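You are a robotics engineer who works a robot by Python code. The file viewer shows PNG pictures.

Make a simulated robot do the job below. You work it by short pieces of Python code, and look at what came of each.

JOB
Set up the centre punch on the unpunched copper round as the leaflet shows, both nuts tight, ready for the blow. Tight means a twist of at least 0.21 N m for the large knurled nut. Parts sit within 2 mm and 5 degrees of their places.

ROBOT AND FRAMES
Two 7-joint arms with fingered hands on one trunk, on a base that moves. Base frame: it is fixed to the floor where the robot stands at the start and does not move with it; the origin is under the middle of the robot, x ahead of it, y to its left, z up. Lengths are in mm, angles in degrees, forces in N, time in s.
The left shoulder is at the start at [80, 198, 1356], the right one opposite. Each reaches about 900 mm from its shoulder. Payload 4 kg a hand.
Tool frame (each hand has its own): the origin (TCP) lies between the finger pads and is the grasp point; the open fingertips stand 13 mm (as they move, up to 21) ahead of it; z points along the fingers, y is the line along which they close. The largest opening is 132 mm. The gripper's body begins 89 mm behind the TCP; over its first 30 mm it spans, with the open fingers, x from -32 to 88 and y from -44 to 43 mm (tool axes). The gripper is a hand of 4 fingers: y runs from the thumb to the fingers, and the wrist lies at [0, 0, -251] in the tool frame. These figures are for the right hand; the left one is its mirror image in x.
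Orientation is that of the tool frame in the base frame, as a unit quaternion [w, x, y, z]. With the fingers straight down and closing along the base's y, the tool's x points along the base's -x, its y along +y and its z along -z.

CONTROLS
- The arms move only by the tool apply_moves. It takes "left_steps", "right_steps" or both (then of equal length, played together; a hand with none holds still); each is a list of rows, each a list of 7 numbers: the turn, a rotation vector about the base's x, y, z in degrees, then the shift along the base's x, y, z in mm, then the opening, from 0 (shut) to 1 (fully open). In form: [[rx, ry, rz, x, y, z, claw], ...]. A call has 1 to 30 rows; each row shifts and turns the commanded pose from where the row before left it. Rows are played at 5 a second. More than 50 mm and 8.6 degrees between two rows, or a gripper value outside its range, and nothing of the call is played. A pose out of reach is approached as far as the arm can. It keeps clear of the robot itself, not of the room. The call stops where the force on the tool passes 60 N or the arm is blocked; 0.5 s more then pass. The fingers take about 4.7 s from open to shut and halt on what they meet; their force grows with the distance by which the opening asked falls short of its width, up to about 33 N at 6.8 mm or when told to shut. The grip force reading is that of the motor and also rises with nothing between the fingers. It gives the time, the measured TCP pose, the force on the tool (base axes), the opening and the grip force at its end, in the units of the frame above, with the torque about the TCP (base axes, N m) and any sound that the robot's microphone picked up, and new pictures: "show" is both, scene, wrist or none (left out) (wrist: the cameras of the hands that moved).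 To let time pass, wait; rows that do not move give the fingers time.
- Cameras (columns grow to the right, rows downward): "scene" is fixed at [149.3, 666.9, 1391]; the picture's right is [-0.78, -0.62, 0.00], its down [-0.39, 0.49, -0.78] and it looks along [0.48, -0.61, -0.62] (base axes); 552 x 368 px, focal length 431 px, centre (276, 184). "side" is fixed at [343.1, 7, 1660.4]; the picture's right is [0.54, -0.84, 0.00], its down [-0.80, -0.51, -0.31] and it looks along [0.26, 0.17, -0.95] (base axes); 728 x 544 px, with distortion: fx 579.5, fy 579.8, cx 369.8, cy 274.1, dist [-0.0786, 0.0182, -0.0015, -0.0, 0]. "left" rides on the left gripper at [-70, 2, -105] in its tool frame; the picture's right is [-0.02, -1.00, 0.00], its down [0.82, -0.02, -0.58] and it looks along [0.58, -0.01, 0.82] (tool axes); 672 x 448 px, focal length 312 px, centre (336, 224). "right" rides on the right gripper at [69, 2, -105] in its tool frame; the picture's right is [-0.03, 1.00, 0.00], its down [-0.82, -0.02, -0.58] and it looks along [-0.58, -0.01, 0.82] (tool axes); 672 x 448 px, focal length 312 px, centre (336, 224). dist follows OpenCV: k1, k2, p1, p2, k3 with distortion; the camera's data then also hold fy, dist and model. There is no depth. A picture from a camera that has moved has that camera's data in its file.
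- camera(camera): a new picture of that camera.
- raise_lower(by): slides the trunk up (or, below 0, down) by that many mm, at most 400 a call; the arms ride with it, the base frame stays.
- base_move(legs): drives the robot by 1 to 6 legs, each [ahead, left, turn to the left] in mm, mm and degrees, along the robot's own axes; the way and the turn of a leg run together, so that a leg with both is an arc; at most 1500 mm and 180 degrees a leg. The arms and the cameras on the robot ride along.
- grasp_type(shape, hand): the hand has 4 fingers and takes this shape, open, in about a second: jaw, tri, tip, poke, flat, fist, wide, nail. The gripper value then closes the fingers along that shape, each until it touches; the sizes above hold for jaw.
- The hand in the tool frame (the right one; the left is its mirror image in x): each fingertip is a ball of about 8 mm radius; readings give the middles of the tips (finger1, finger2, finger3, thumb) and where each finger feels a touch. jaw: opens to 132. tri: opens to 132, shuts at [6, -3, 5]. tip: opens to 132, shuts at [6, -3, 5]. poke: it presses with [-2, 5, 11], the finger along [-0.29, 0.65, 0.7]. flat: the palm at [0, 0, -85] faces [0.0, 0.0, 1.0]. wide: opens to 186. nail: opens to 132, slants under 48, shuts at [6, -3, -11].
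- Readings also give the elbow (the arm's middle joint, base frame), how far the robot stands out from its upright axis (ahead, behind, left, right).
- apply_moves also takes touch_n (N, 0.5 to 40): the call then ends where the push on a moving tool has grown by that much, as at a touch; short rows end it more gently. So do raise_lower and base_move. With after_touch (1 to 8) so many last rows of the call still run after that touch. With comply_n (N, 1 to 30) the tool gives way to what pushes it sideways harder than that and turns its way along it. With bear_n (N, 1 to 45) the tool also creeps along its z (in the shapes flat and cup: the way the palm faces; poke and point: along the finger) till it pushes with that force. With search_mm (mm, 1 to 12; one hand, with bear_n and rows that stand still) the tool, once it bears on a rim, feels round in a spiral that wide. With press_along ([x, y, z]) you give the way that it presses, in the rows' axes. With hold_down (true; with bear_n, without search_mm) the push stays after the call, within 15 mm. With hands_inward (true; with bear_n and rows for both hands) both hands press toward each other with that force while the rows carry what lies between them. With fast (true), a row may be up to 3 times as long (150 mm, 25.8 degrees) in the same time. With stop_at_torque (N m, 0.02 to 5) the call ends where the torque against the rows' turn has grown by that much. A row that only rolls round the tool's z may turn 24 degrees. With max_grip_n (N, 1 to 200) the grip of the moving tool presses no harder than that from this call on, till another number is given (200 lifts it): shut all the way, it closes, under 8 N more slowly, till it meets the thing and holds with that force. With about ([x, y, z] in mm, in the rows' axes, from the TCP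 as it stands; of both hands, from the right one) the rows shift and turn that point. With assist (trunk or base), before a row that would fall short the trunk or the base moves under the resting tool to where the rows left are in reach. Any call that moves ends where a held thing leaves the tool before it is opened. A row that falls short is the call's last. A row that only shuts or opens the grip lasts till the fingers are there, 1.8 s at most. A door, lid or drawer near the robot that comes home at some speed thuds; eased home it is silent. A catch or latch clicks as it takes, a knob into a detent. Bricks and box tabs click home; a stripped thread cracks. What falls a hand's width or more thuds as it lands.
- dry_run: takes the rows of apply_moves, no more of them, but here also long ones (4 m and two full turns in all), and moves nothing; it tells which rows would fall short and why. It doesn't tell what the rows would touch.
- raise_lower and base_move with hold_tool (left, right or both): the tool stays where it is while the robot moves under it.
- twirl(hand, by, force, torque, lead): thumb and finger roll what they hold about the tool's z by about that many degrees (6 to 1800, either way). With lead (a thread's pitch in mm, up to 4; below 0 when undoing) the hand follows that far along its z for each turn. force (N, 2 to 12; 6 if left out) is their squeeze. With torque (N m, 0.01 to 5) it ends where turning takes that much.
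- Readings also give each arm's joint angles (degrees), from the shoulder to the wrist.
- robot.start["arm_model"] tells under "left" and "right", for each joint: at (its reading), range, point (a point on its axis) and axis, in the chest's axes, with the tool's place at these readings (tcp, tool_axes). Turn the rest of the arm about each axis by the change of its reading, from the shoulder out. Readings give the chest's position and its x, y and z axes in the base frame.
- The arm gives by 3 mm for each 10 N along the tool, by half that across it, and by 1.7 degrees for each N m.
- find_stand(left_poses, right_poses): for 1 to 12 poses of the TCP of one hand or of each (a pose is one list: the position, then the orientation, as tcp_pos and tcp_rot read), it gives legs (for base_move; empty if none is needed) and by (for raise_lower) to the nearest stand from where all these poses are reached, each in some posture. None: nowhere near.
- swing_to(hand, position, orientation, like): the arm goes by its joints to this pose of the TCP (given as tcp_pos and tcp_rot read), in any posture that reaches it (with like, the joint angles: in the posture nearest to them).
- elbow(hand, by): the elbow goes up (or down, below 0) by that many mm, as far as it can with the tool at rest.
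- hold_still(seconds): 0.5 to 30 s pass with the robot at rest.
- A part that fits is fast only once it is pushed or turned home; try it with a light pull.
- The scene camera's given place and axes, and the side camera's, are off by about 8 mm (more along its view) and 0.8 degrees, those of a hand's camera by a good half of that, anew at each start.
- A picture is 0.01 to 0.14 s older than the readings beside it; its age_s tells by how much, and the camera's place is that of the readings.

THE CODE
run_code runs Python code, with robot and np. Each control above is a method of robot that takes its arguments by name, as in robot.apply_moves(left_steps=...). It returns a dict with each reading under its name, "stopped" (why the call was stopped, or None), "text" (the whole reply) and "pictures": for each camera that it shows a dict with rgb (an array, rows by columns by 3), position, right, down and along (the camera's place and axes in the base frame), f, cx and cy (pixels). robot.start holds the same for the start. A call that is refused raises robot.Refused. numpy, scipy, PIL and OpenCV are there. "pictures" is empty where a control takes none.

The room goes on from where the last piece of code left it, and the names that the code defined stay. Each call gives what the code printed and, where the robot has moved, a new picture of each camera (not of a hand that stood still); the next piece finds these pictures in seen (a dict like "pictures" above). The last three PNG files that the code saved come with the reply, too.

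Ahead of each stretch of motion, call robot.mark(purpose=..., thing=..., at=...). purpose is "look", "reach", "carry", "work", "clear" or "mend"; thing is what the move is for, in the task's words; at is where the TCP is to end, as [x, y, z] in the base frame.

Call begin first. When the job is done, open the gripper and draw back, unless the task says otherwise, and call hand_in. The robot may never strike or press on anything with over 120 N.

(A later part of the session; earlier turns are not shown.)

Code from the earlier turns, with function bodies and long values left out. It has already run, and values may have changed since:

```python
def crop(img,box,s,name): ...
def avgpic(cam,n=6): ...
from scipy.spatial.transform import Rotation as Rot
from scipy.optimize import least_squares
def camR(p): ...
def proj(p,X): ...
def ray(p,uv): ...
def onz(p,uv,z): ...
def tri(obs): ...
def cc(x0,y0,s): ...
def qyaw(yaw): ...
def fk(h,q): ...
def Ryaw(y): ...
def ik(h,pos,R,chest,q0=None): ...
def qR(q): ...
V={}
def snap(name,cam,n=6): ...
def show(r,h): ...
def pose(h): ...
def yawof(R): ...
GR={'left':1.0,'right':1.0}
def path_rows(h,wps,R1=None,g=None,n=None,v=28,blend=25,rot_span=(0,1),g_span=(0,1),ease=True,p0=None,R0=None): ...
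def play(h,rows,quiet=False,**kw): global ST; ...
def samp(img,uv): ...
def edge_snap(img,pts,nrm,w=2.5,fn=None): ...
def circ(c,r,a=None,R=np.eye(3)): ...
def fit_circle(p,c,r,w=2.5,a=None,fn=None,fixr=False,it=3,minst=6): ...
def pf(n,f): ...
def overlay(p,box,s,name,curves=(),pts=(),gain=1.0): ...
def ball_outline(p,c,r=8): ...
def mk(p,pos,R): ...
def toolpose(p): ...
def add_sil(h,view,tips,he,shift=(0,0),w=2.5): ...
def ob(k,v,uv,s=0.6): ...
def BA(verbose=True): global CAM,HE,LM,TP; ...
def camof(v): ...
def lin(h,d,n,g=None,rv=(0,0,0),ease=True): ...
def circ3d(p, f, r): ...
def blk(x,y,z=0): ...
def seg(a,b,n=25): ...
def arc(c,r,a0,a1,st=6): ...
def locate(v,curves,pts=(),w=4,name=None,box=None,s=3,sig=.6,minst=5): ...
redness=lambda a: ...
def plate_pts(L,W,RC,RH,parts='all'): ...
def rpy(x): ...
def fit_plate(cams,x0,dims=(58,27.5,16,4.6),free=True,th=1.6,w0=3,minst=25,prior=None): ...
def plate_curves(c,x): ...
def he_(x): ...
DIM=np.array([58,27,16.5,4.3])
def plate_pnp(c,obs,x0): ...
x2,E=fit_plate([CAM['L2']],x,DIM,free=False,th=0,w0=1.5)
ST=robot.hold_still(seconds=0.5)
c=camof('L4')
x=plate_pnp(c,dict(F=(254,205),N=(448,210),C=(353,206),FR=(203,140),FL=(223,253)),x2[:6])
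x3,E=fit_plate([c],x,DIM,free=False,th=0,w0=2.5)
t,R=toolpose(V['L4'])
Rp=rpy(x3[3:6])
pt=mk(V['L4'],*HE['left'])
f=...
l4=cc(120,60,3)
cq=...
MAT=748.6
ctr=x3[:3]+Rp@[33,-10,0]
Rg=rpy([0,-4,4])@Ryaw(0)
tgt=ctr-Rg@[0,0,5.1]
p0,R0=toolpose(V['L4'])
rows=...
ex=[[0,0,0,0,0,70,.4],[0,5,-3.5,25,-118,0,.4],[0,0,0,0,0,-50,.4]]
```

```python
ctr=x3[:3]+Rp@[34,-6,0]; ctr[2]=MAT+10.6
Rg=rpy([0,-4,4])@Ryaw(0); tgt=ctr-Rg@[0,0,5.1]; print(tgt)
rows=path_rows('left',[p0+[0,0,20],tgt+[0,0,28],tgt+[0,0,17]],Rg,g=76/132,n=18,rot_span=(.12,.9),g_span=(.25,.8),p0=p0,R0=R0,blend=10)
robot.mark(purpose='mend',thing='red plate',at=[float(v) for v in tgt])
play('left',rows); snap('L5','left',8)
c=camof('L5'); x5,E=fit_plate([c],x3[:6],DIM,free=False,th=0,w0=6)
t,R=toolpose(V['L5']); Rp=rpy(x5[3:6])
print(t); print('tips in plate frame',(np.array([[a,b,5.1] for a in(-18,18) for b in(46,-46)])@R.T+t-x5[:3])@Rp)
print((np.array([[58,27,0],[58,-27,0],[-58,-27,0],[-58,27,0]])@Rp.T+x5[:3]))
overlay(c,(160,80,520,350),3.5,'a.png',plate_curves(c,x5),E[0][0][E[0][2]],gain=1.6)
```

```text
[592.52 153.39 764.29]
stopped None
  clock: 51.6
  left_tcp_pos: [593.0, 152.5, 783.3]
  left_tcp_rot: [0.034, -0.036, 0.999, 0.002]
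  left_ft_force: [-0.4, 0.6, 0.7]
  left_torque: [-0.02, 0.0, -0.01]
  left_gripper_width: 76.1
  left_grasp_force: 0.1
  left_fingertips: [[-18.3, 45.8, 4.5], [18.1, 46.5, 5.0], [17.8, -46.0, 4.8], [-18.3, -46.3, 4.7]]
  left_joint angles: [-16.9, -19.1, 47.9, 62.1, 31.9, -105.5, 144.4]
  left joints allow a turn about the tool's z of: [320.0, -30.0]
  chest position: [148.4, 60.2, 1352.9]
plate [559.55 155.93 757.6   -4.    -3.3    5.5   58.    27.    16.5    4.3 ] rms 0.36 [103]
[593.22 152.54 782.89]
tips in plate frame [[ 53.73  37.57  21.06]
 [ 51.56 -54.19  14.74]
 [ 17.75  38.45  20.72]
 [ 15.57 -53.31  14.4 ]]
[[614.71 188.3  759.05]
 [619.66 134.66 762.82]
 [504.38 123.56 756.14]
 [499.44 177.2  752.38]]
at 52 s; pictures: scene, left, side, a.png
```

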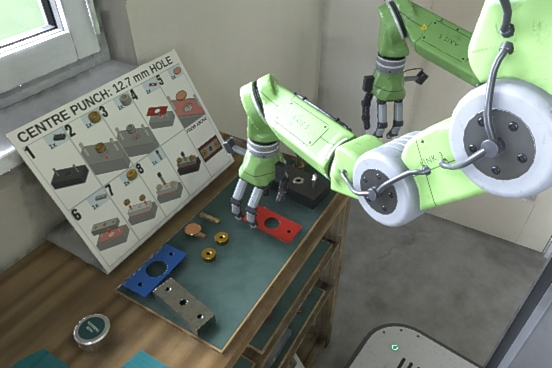

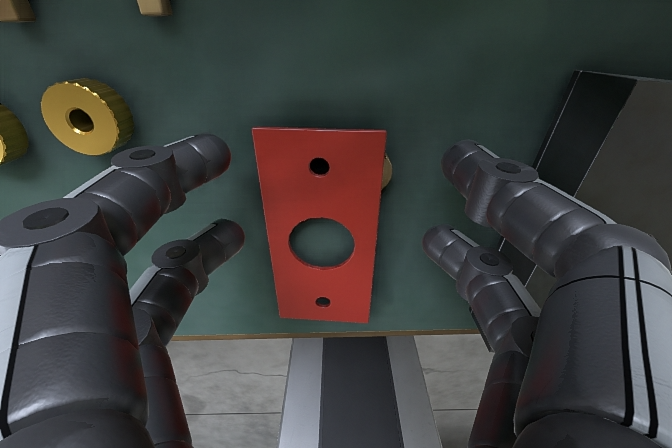

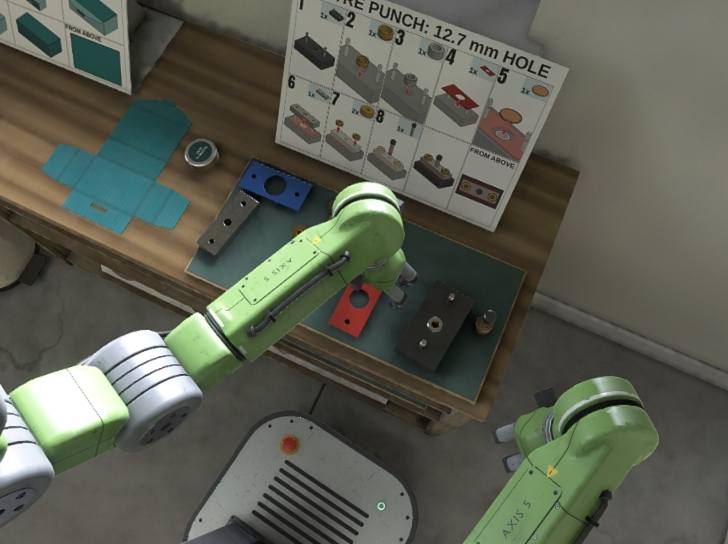

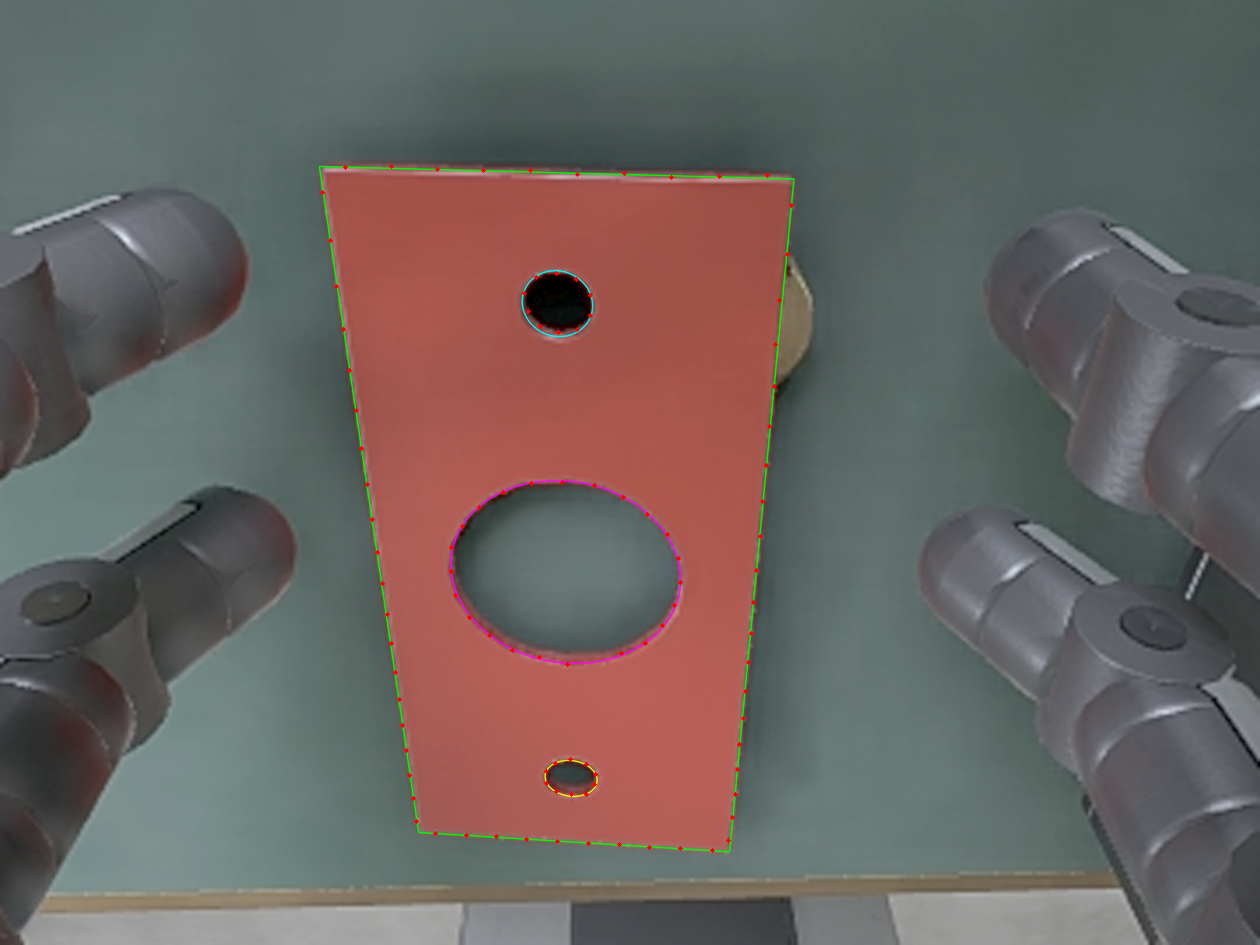

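```python
g=GR['left']
rows=[[0,0,0,0,.3,-4.5,g],[0,0,0,0,.2,-5,g],[0,0,0,0,0,-4,g]]+[[0,0,0,0,0,-1.4,g]]*4
play('left',rows,touch_n=2); snap('L6','left',8)
def plate_now(v,x0,w0=5,yy=35):
    c=camof(v); x,E=fit_plate([c],x0[:6],DIM,free=False,th=0,w0=w0)
    t,R=toolpose(V[v]); Rp=rpy(x[3:6])
    print(t); print('tips in plate frame',(np.array([[a,b,5.1] for a in(-18,18) for b in(yy,-yy)])@R.T+t-x[:3])@Rp)
    overlay(c,(160,80,520,380),3.3,'a.png',plate_curves(c,x),E[0][0][E[0][2]],gain=1.6); return x
x6=plate_now('L6',x5)
```

```text
stopped stopped in row 6 (left hand): the force on the tool changed by as much as was asked; the commanded pose now lies on the row's line, as far along as the tool got
  clock: 53.3
  left_tcp_pos: [593.3, 156.4, 764.4]
  left_tcp_rot: [0.034, -0.035, 0.999, 0.002]
  left_ft_force: [0.0, 0.4, 2.6]
  left_torque: [-0.03, 0.03, 0.01]
  left_gripper_width: 76.0
  left_grasp_force: 0.1
  left_fingertips: [[-18.3, 45.8, 4.5], [18.1, 46.5, 5.0], [17.8, -46.0, 4.8], [-18.3, -46.3, 4.7]]
  left_touch: [-, [22.9, 48.8, 13.1], [23.2, -47.0, 14.1], -]
  left_joint angles: [-16.6, -17.8, 45.5, 60.7, 30.4, -102.1, 142.4]
  left joints allow a turn about the tool's z of: [320.0, -30.0]
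  chest position: [148.3, 60.2, 1352.9]
  stopped in row 6 (left hand): the force on the tool changed by as much as was asked; the commanded pose now lies on the row's line, as far along as the tool got
plate [558.96 156.93 755.86  -4.05  -3.21   5.5   58.    27.    16.5    4.3 ] rms 0.30 [97]
[592.88 155.42 764.86]
tips in plate frame [[ 53.01  29.54   4.28]
 [ 51.24 -40.27  -0.58]
 [ 17.03  30.48   3.9 ]
 [ 15.25 -39.33  -0.96]]
at 53 s; pictures: scene, left, side, a.png
```

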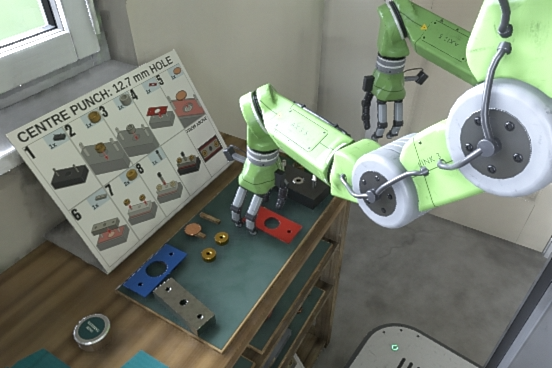

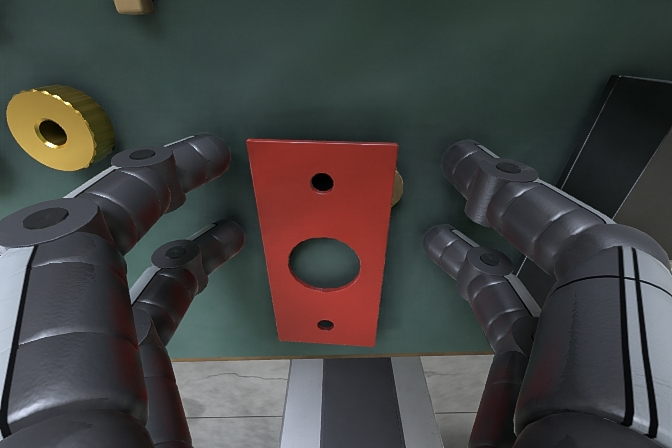

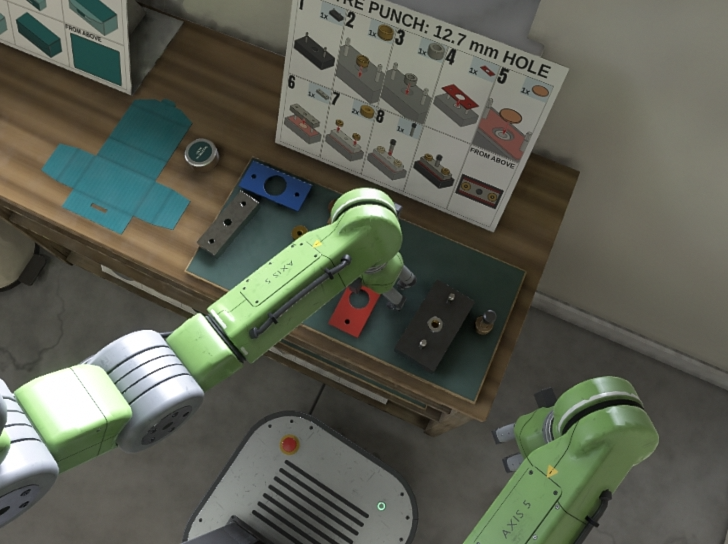

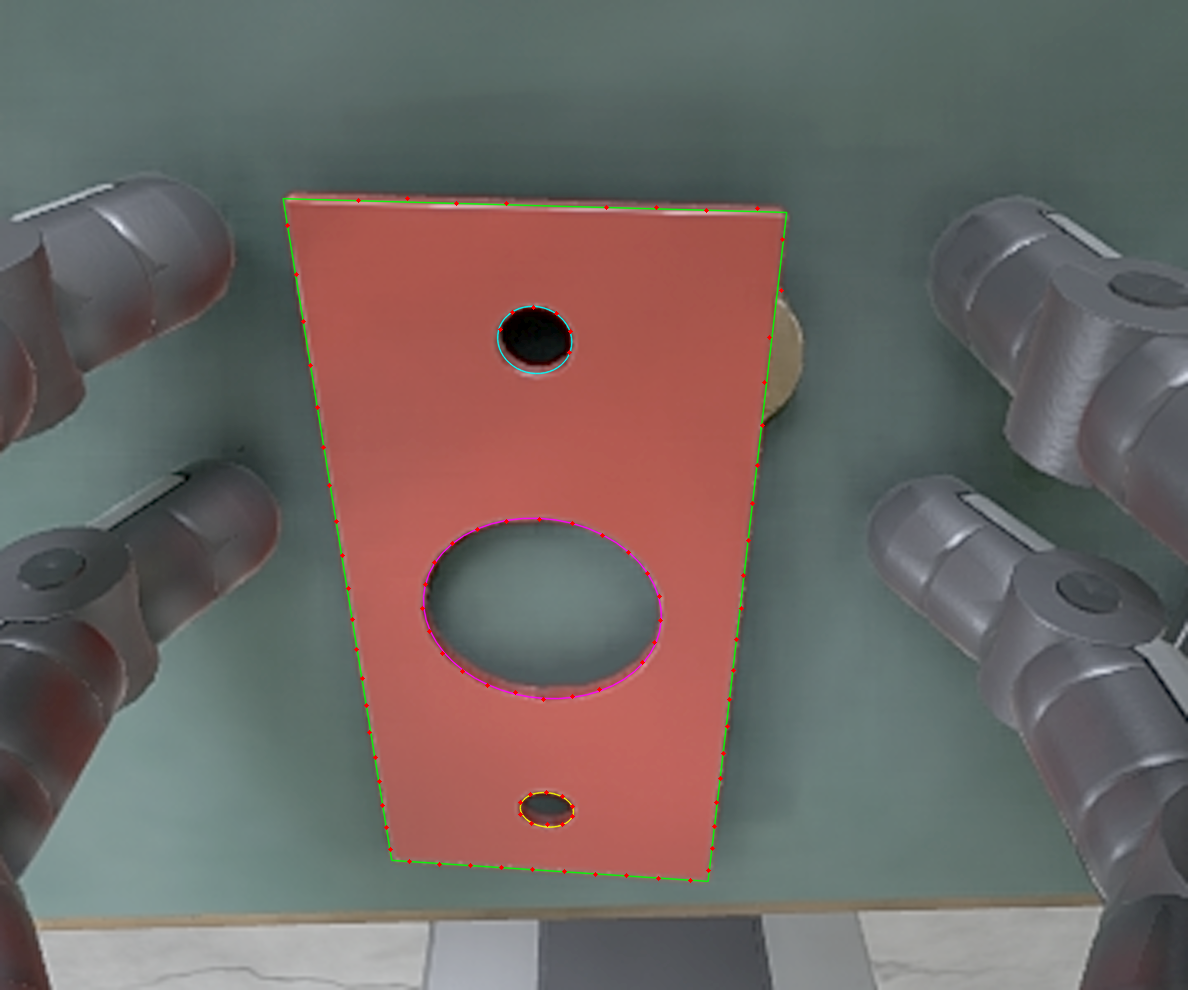

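```python
gs=np.linspace(76,58,10)[1:]/132
rows=[[0,0,0,0,-.25,.6 if i==0 else 0,float(g)] for i,g in enumerate(gs)]
play('left',rows,max_grip_n=10); snap('L7','left',8); print(V['L7']['std'])
x7=plate_now('L7',x6+[0,-4,0,2,0,-2,0,0,0,0],w0=9)
```

```text
stopped None
  clock: 55.8
  left_tcp_pos: [594.1, 152.9, 767.1]
  left_tcp_rot: [0.034, -0.035, 0.999, 0.002]
  left_ft_force: [-0.4, 1.1, -0.5]
  left_torque: [0.03, 0.0, 0.0]
  left_gripper_width: 55.3
  left_grasp_force: 0.0
  left_fingertips: [[-18.1, 35.6, 4.7], [18.3, 34.7, 4.9], [18.1, -34.8, 4.5], [-18.1, -36.0, 4.9]]
  left_joint angles: [-16.9, -17.8, 45.7, 60.6, 30.4, -102.4, 142.9]
  left joints allow a turn about the tool's z of: [320.0, -30.0]
  chest position: [148.4, 60.2, 1352.9]
2.697859764099121
plate [559.23 156.4  756.75  -9.38  -1.04   5.26  58.    27.    16.5    4.3 ] rms 0.30 [97]
[593.59 152.56 767.1 ]
tips in plate frame [[ 53.03  26.34   9.98]
 [ 51.52 -42.7   -1.45]
 [ 17.09  27.4    8.32]
 [ 15.57 -41.64  -3.12]]
at 56 s; pictures: scene, left, side, a.png
```

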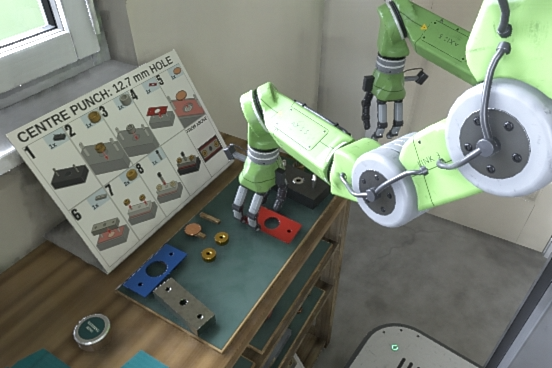

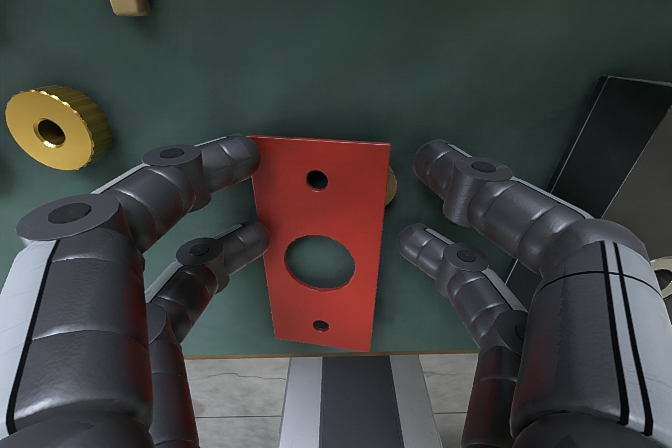

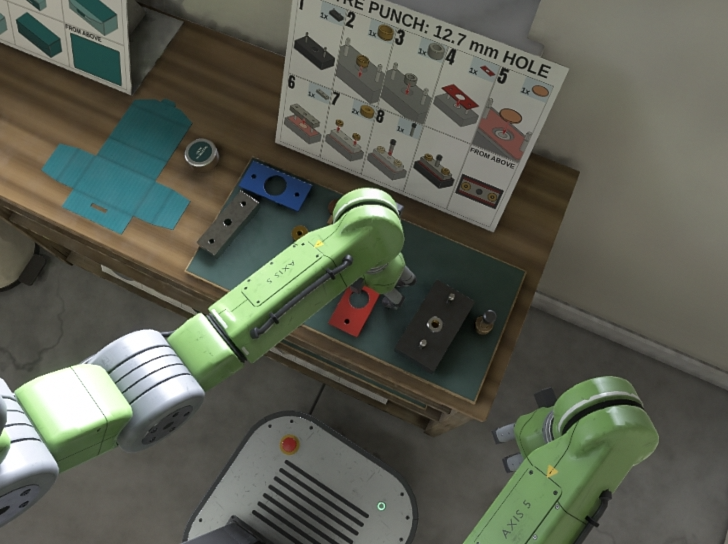

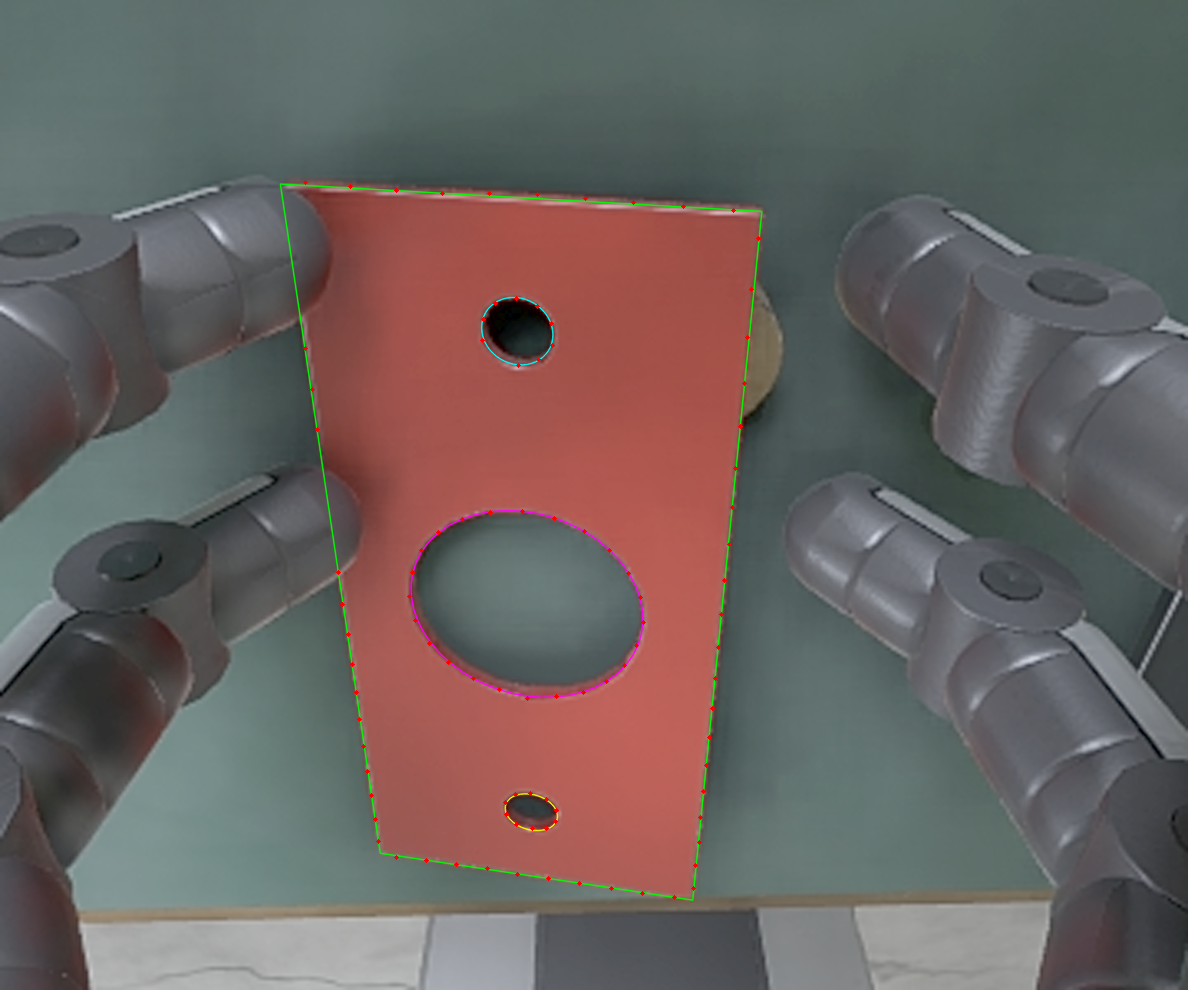

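```python
t,R=toolpose(V['L7']); Rp=rpy([-4,-3.3,5.3])
ctr=x7[:3]+Rp@[34,-10,0]; Rg=Ryaw(-1); tgt=np.r_[ctr[:2],t[2]-0.5]
print(tgt-t)
rv=np.degrees(Rot.from_matrix(Rg@R.T).as_rotvec()); d=tgt-t
gs=np.linspace(58,84,7)[1:]/132; w=np.array([0,0,.15,.3,.35,.2])
rows=[[*map(float,rv*w[i]),*map(float,d*w[i]),float(gs[i])] for i in range(6)]
robot.mark(purpose='mend',thing='red plate',at=[float(v) for v in tgt-[0,0,2]])
play('left',rows); snap('L8','left',8); print(V['L8']['std'])
x8=plate_now('L8',x6,w0=6,yy=50)
```

```text
[ 0.32 -2.95 -0.5 ]
stopped None
  clock: 57.8
  left_tcp_pos: [591.8, 149.2, 765.9]
  left_tcp_rot: [-0.002, 0.009, 1.0, -0.002]
  left_ft_force: [0.0, 0.5, 0.0]
  left_torque: [0.01, 0.0, 0.04]
  left_gripper_width: 81.8
  left_grasp_force: 0.1
  left_fingertips: [[-18.0, 50.2, 5.0], [17.8, 49.9, 4.9], [18.3, -49.6, 5.6], [-17.9, -50.1, 5.1]]
  left_joint angles: [-16.4, -14.3, 45.6, 56.6, 34.1, -106.6, 139.3]
  left joints allow a turn about the tool's z of: [310.0, -30.0]
  chest position: [148.6, 60.2, 1352.9]
2.3522515296936035
plate [558.67 156.19 756.16  -4.21  -3.23   5.52  58.    27.    16.5    4.3 ] rms 0.29 [103]
[592.24 148.96 765.96]
tips in plate frame [[ 56.38  37.01   3.97]
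 [ 45.13 -62.16  -2.26]
 [ 20.68  40.9    6.41]
 [  9.43 -58.27   0.18]]
at 58 s; pictures: scene, left, side, a.png
```

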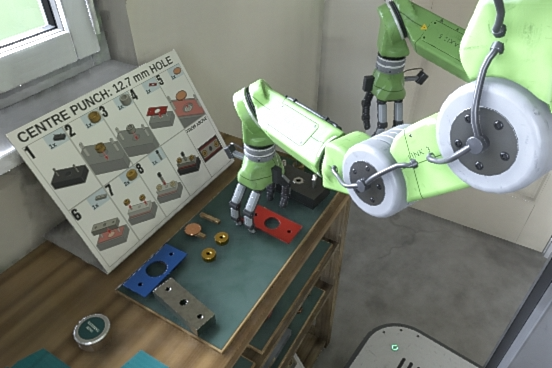

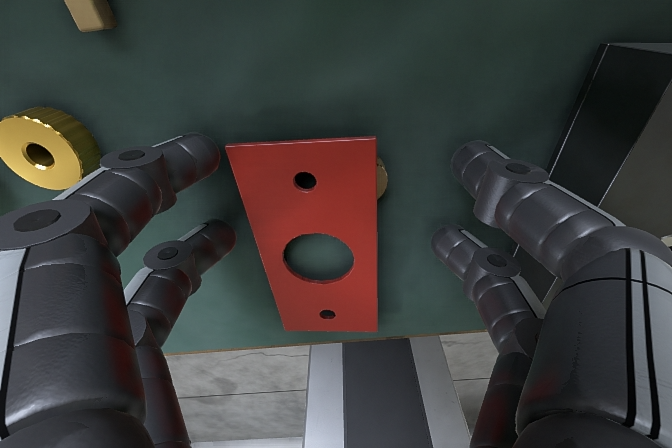

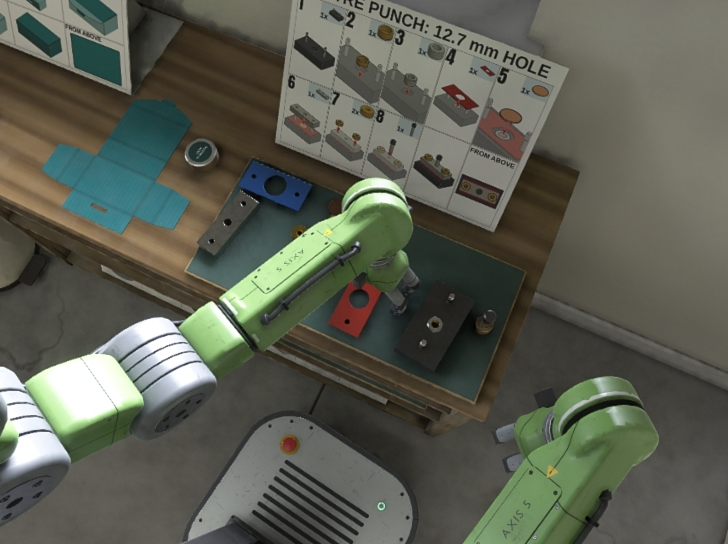

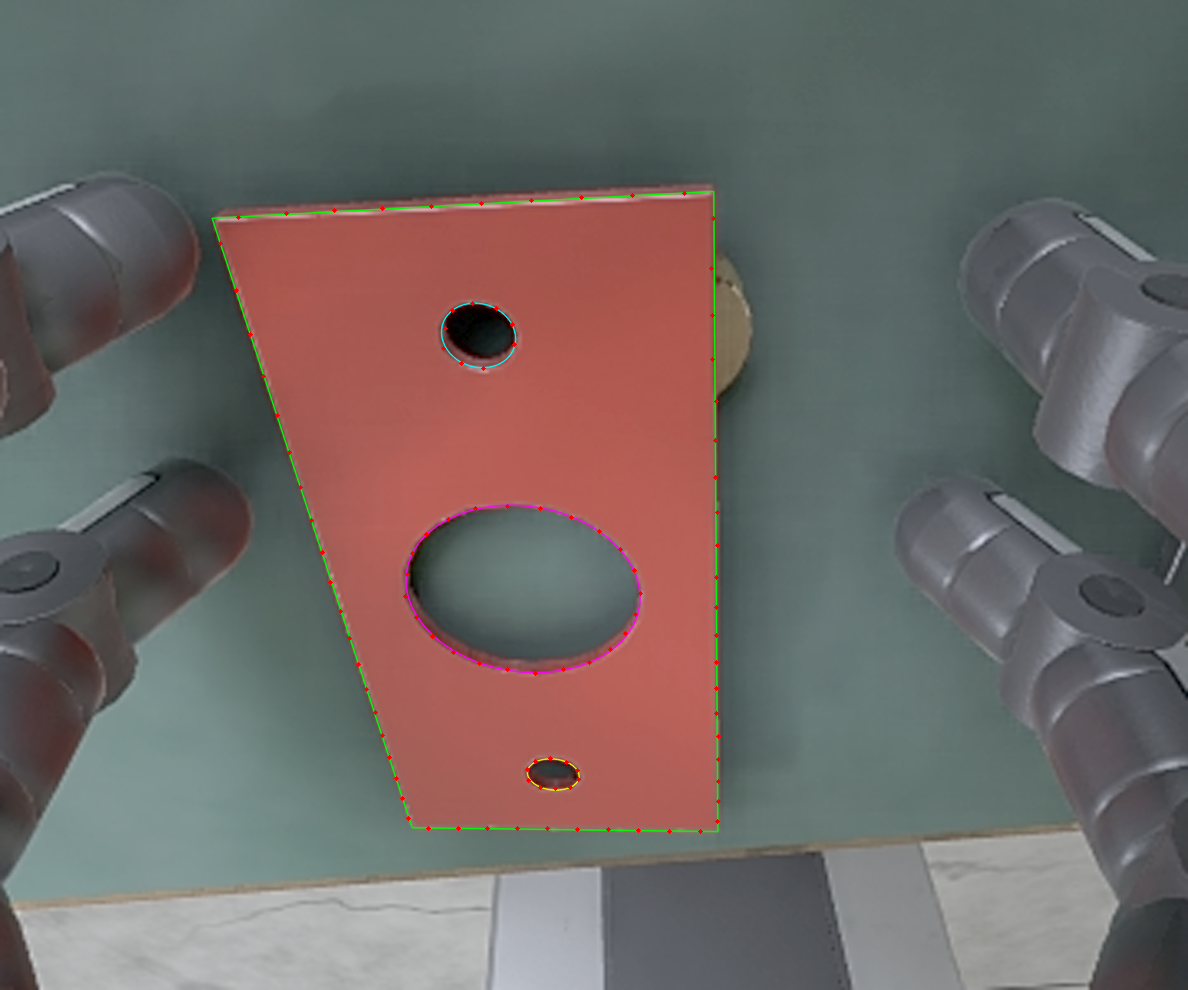

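```python
g=GR['left']
rows=[[0,0,0,-2,0,-.8,g],[0,0,0,-2,0,-1.2,g]]
play('left',rows,quiet=True); snap('L9','left',6); print(ST['left_ft_force'],ST.get('left_touch'))
x9=plate_now('L9',x8,w0=4,yy=50)
t,R=toolpose(V['L9']); q=(t+R@[-18,50,5.1]-x9[:3])@rpy(x9[3:6]); dd=q[2]-(q[1]-27)*.073; print('far-left tip over edge',dd)
if dd<2.2:
    gs=np.linspace(82,62,11)[1:]/132
    play('left',[[0,0,0,0,0,0,float(g)] for g in gs],max_grip_n=10); snap('L10','left',8); print(V['L10']['std'])
    x10=plate_now('L10',x9+[0,-4,0,3,-1.5,-4,0,0,0,0],w0=9,yy=39)
```

```text
[-0.6, -1.0, 0.8] None
plate [559.11 156.33 755.91  -4.19  -3.2    5.45  58.    27.    16.5    4.3 ] rms 0.26 [103]
[589.12 149.05 763.52]
tips in plate frame [[ 52.66  37.52   2.  ]
 [ 41.56 -61.67  -4.16]
 [ 16.94  41.36   4.43]
 [  5.85 -57.83  -1.73]]
far-left tip over edge 1.2365394984923692
stopped None
  clock: 61.7
  left_tcp_pos: [589.8, 149.2, 764.0]
  left_tcp_rot: [-0.003, 0.008, 1.0, -0.002]
  left_ft_force: [-0.2, 0.2, 0.2]
  left_mean force: [0.11, 0.13, 0.42]
  left_torque: [-0.01, 0.01, 0.0]
  left_gripper_width: 62.1
  left_grasp_force: 0.0
  left_fingertips: [[-18.2, 39.0, 5.7], [17.4, 39.7, 5.2], [18.2, -39.0, 4.4], [-17.4, -38.5, 5.3]]
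  left_touch: [-, [16.2, 40.6, 14.0], -, -]
  left_joint angles: [-16.6, -14.8, 45.5, 56.9, 33.9, -106.3, 139.3]
  left joints allow a turn about the tool's z of: [310.0, -30.0]
  chest position: [148.4, 60.1, 1352.9]
1.6622626781463623
plate [555.96 149.71 755.73   0.13  -4.97  -2.1   58.    27.    16.5    4.3 ] rms 0.25 [103]
[589.31 148.96 763.53]
tips in plate frame [[ 50.57  39.8   -2.06]
 [ 52.17 -38.18  -1.65]
 [ 14.73  39.08   1.24]
 [ 16.33 -38.9    1.65]]
at 62 s; pictures: scene, left, side, a.png
```

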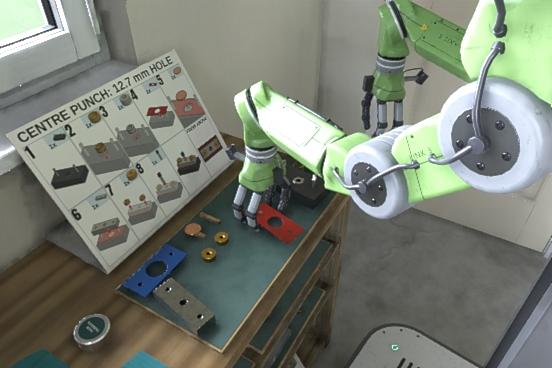

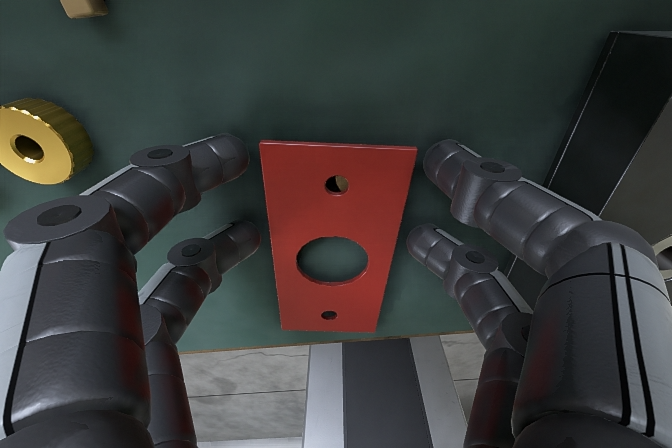

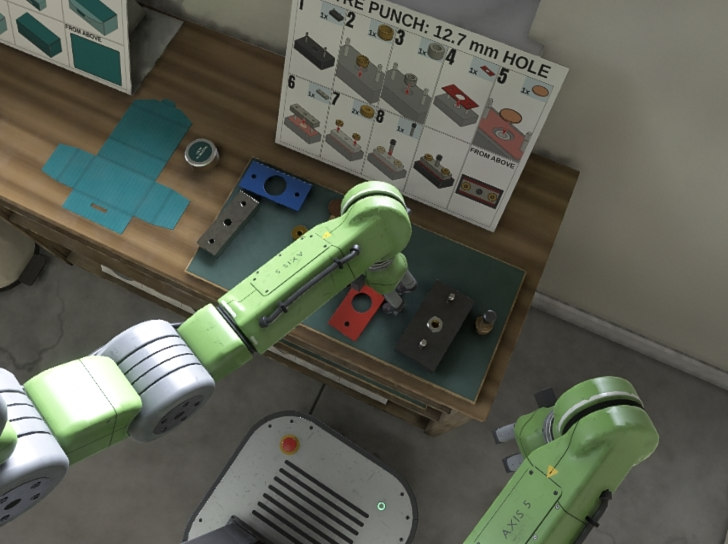

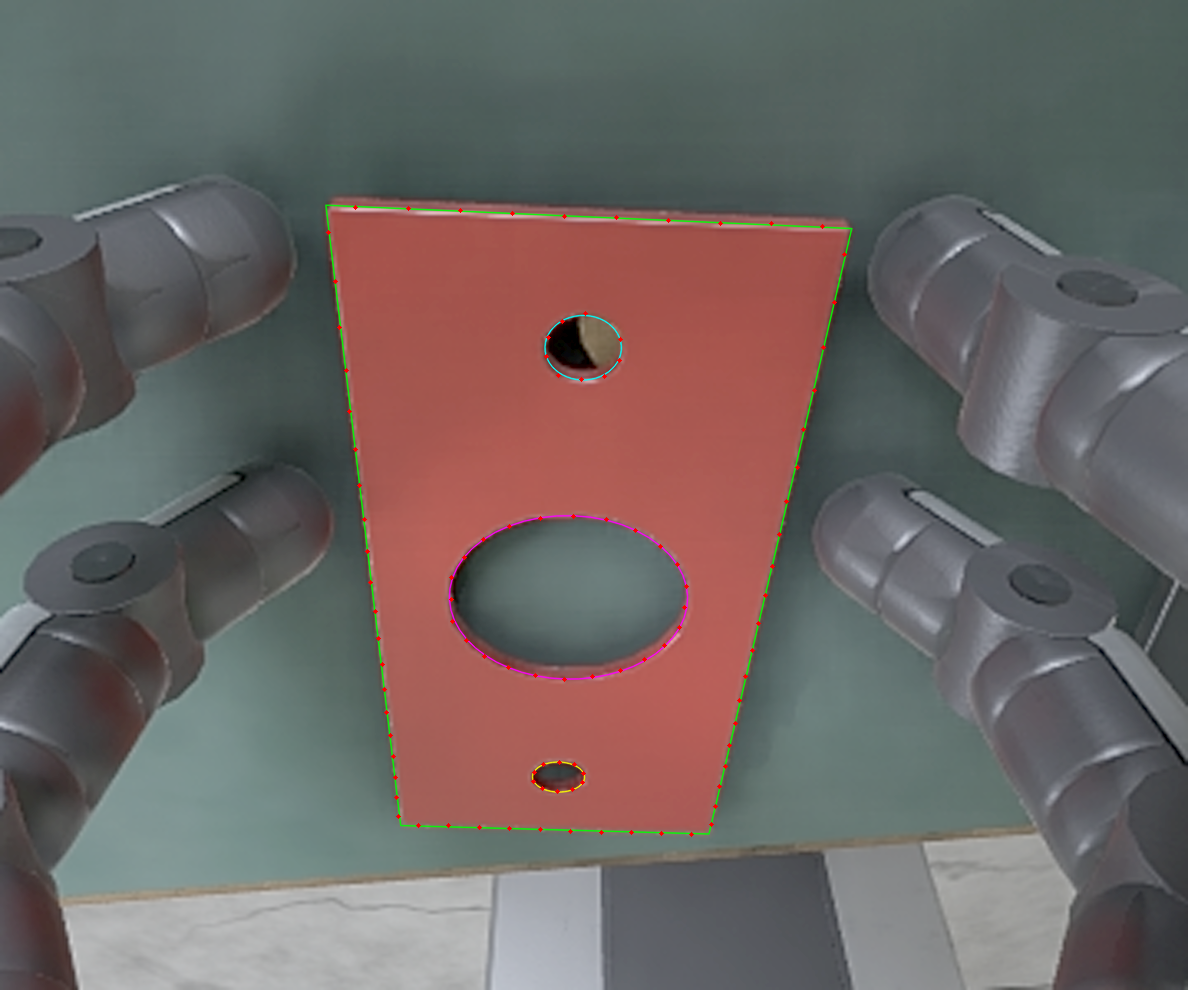

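```python
robot.mark(purpose='reach',thing='red plate',at=[589,149,764])
play('left',[[0,0,0,0,0,0,g/132] for g in (59,56,53,44,44)],max_grip_n=14); snap('L11','left',8); print(V['L11']['std'])
x11=plate_now('L11',x10,w0=6,yy=35)
```

```text
stopped None
  clock: 63.1
  left_tcp_pos: [589.7, 149.3, 764.2]
  left_tcp_rot: [-0.004, 0.009, 1.0, -0.002]
  left_ft_force: [-0.3, -0.3, 1.5]
  left_mean force: [-0.03, -0.02, 0.61]
  left_torque: [0.04, 0.06, -0.01]
  left_gripper_width: 49.6
  left_grasp_force: 14.1
  left_fingertips: [[-17.8, 31.6, 5.5], [18.3, 32.3, 5.2], [17.8, -31.1, 4.6], [-18.4, -33.2, 5.7]]
  left_touch: [[-17.9, 26.8, 5.0], [18.0, 26.7, 5.2], [18.1, -27.0, 6.3], [-18.5, -26.6, 5.1]]
  left_joint angles: [-16.5, -14.7, 45.6, 56.8, 34.0, -106.4, 139.4]
  left joints allow a turn about the tool's z of: [310.0, -30.0]
  chest position: [148.3, 60.2, 1352.9]
4.275511741638184
plate [555.86 149.84 755.67  -0.4   -4.76  -1.85  58.    27.    16.5    4.3 ] rms 0.28 [93]
[589.21 149.08 763.74]
tips in plate frame [[ 50.86  35.57  -1.28]
 [ 51.91 -34.42  -1.53]
 [ 15.    35.02   1.94]
 [ 16.06 -34.97   1.7 ]]
at 63 s; pictures: scene, left, side, a.png
```

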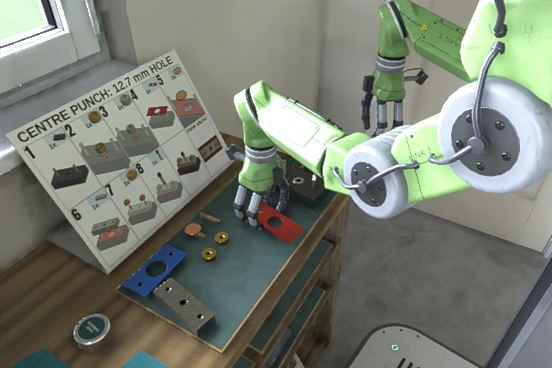

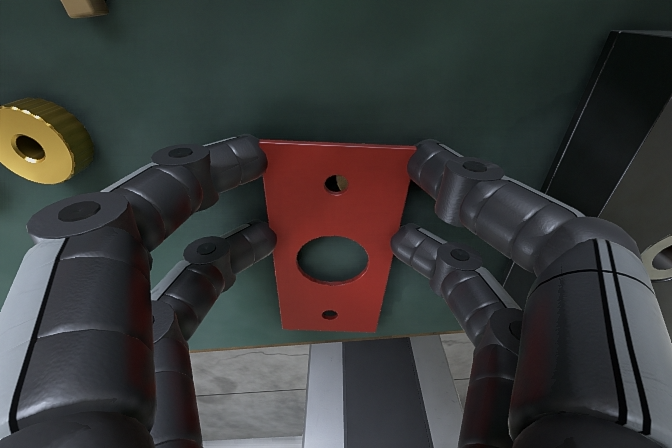

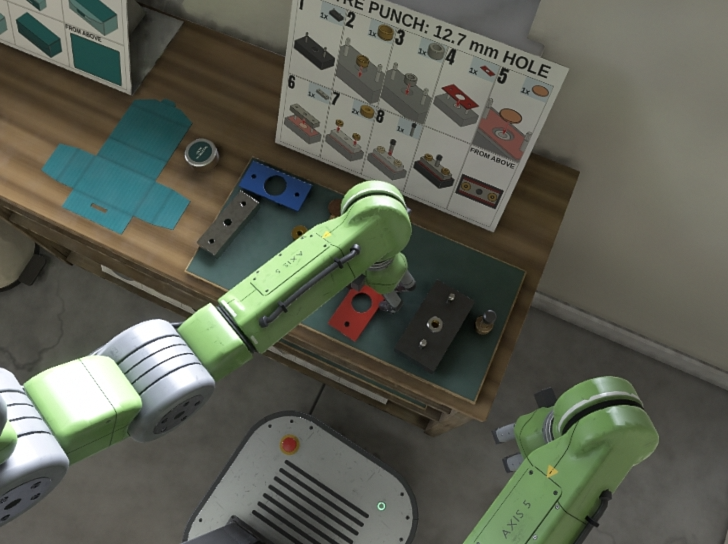

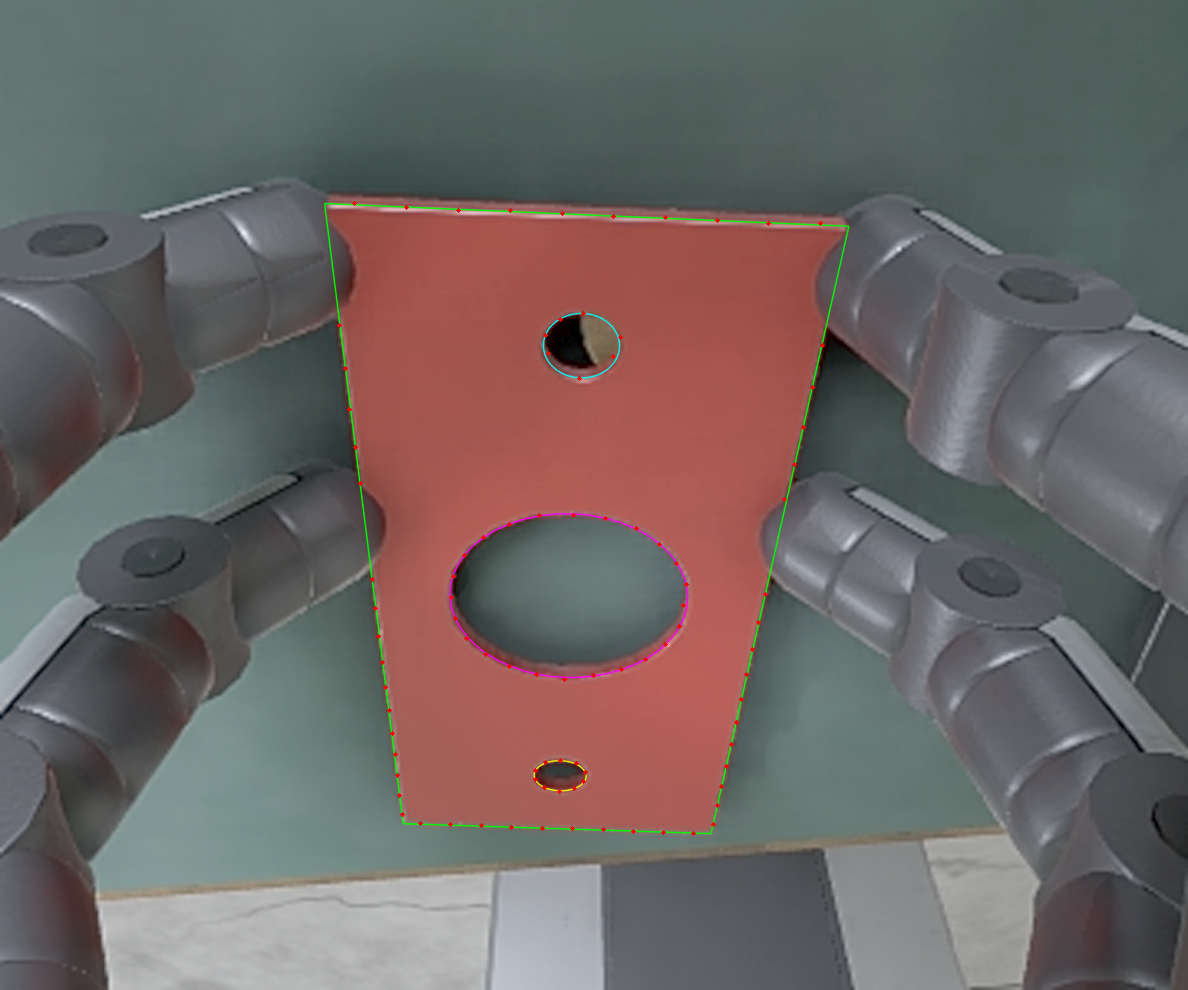

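```python
t,R=toolpose(V['L11']); HP=(R.T@(x11[:3]-t),R.T@rpy(x11[3:6])); print(HP[0])
Rg=rpy([0,0,.35])@HP[1].T; tgt=np.array([582.5,30.7,830])-Rg@HP[0]; print(tgt)
rows=path_rows('left',[t+[0,0,86],tgt+[0,0,14],tgt],Rg,n=16,rot_span=(.15,.8),p0=t,R0=R,blend=25)
print(robot.dry_run(left_steps=rows)['text'])
robot.mark(purpose='carry',thing='red plate',at=[float(tgt[0]),float(tgt[1]),803])
play('left',rows); snap('L12','left',8); snap('R19','right',8)
def held_pose(v,HP):
    t,R=TP[v] if v in TP else toolpose(V[v]); return np.r_[t+R@HP[0],Rot.from_matrix(R@HP[1]).as_euler('xyz',degrees=True)]
c=camof('L12'); x12,E=fit_plate([c],held_pose('L12',HP),DIM,free=False,th=0,w0=4)
BC=lambda c:[proj(c,[blk(65,35),blk(65,-35),blk(-65,-35),blk(-65,35)]),proj(c,circ(blk(42,0,35),4)),proj(c,circ(blk(-42,0,35),4))]
overlay(c,(200,40,520,360),3.5,'a.png',BC(c),gain=1.6)
overlay(V['R19'],(280,270,480,448),6,'b.png',gain=1.6)
```

```text
[33.31  0.21  8.31]
[616.41  31.19 835.29]
every row is in reach
left fingertips at the last pose, as now bent (base frame): [[633.0, 64.0, 830.0], [597.0, 63.0, 833.0], [598.0, -1.0, 833.0], [634.0, -1.0, 830.0]]
stopped stopped in row 8 (left hand): the held thing left the tool; the commanded pose is now the measured one
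  clock: 65.0
  left_tcp_pos: [592.5, 133.8, 849.1]
  left_tcp_rot: [-0.02, 0.0, 1.0, 0.005]
  left_ft_force: [0.1, 0.2, -0.9]
  left_torque: [-0.03, 0.0, -0.01]
  left_gripper_width: 43.7
  left_grasp_force: 0.0
  left_fingertips: [[-17.5, 29.0, 4.5], [17.8, 30.4, 5.5], [17.5, -29.9, 5.0], [-17.9, -30.6, 5.2]]
  left_joint angles: [-18.4, -18.2, 60.1, 56.1, 44.1, -124.8, 152.1]
  left joints allow a turn about the tool's z of: [340.0, -20.0]
  chest position: [148.6, 59.8, 1352.9]
  stopped in row 8 (left hand): the held thing left the tool; the commanded pose is now the measured one
plate [572.57 141.06 850.74  17.95 -28.19  -2.5   58.    27.    16.5    4.3 ] rms 0.00 [2]
at 65 s; pictures: scene, left, side, a.png, b.png
```

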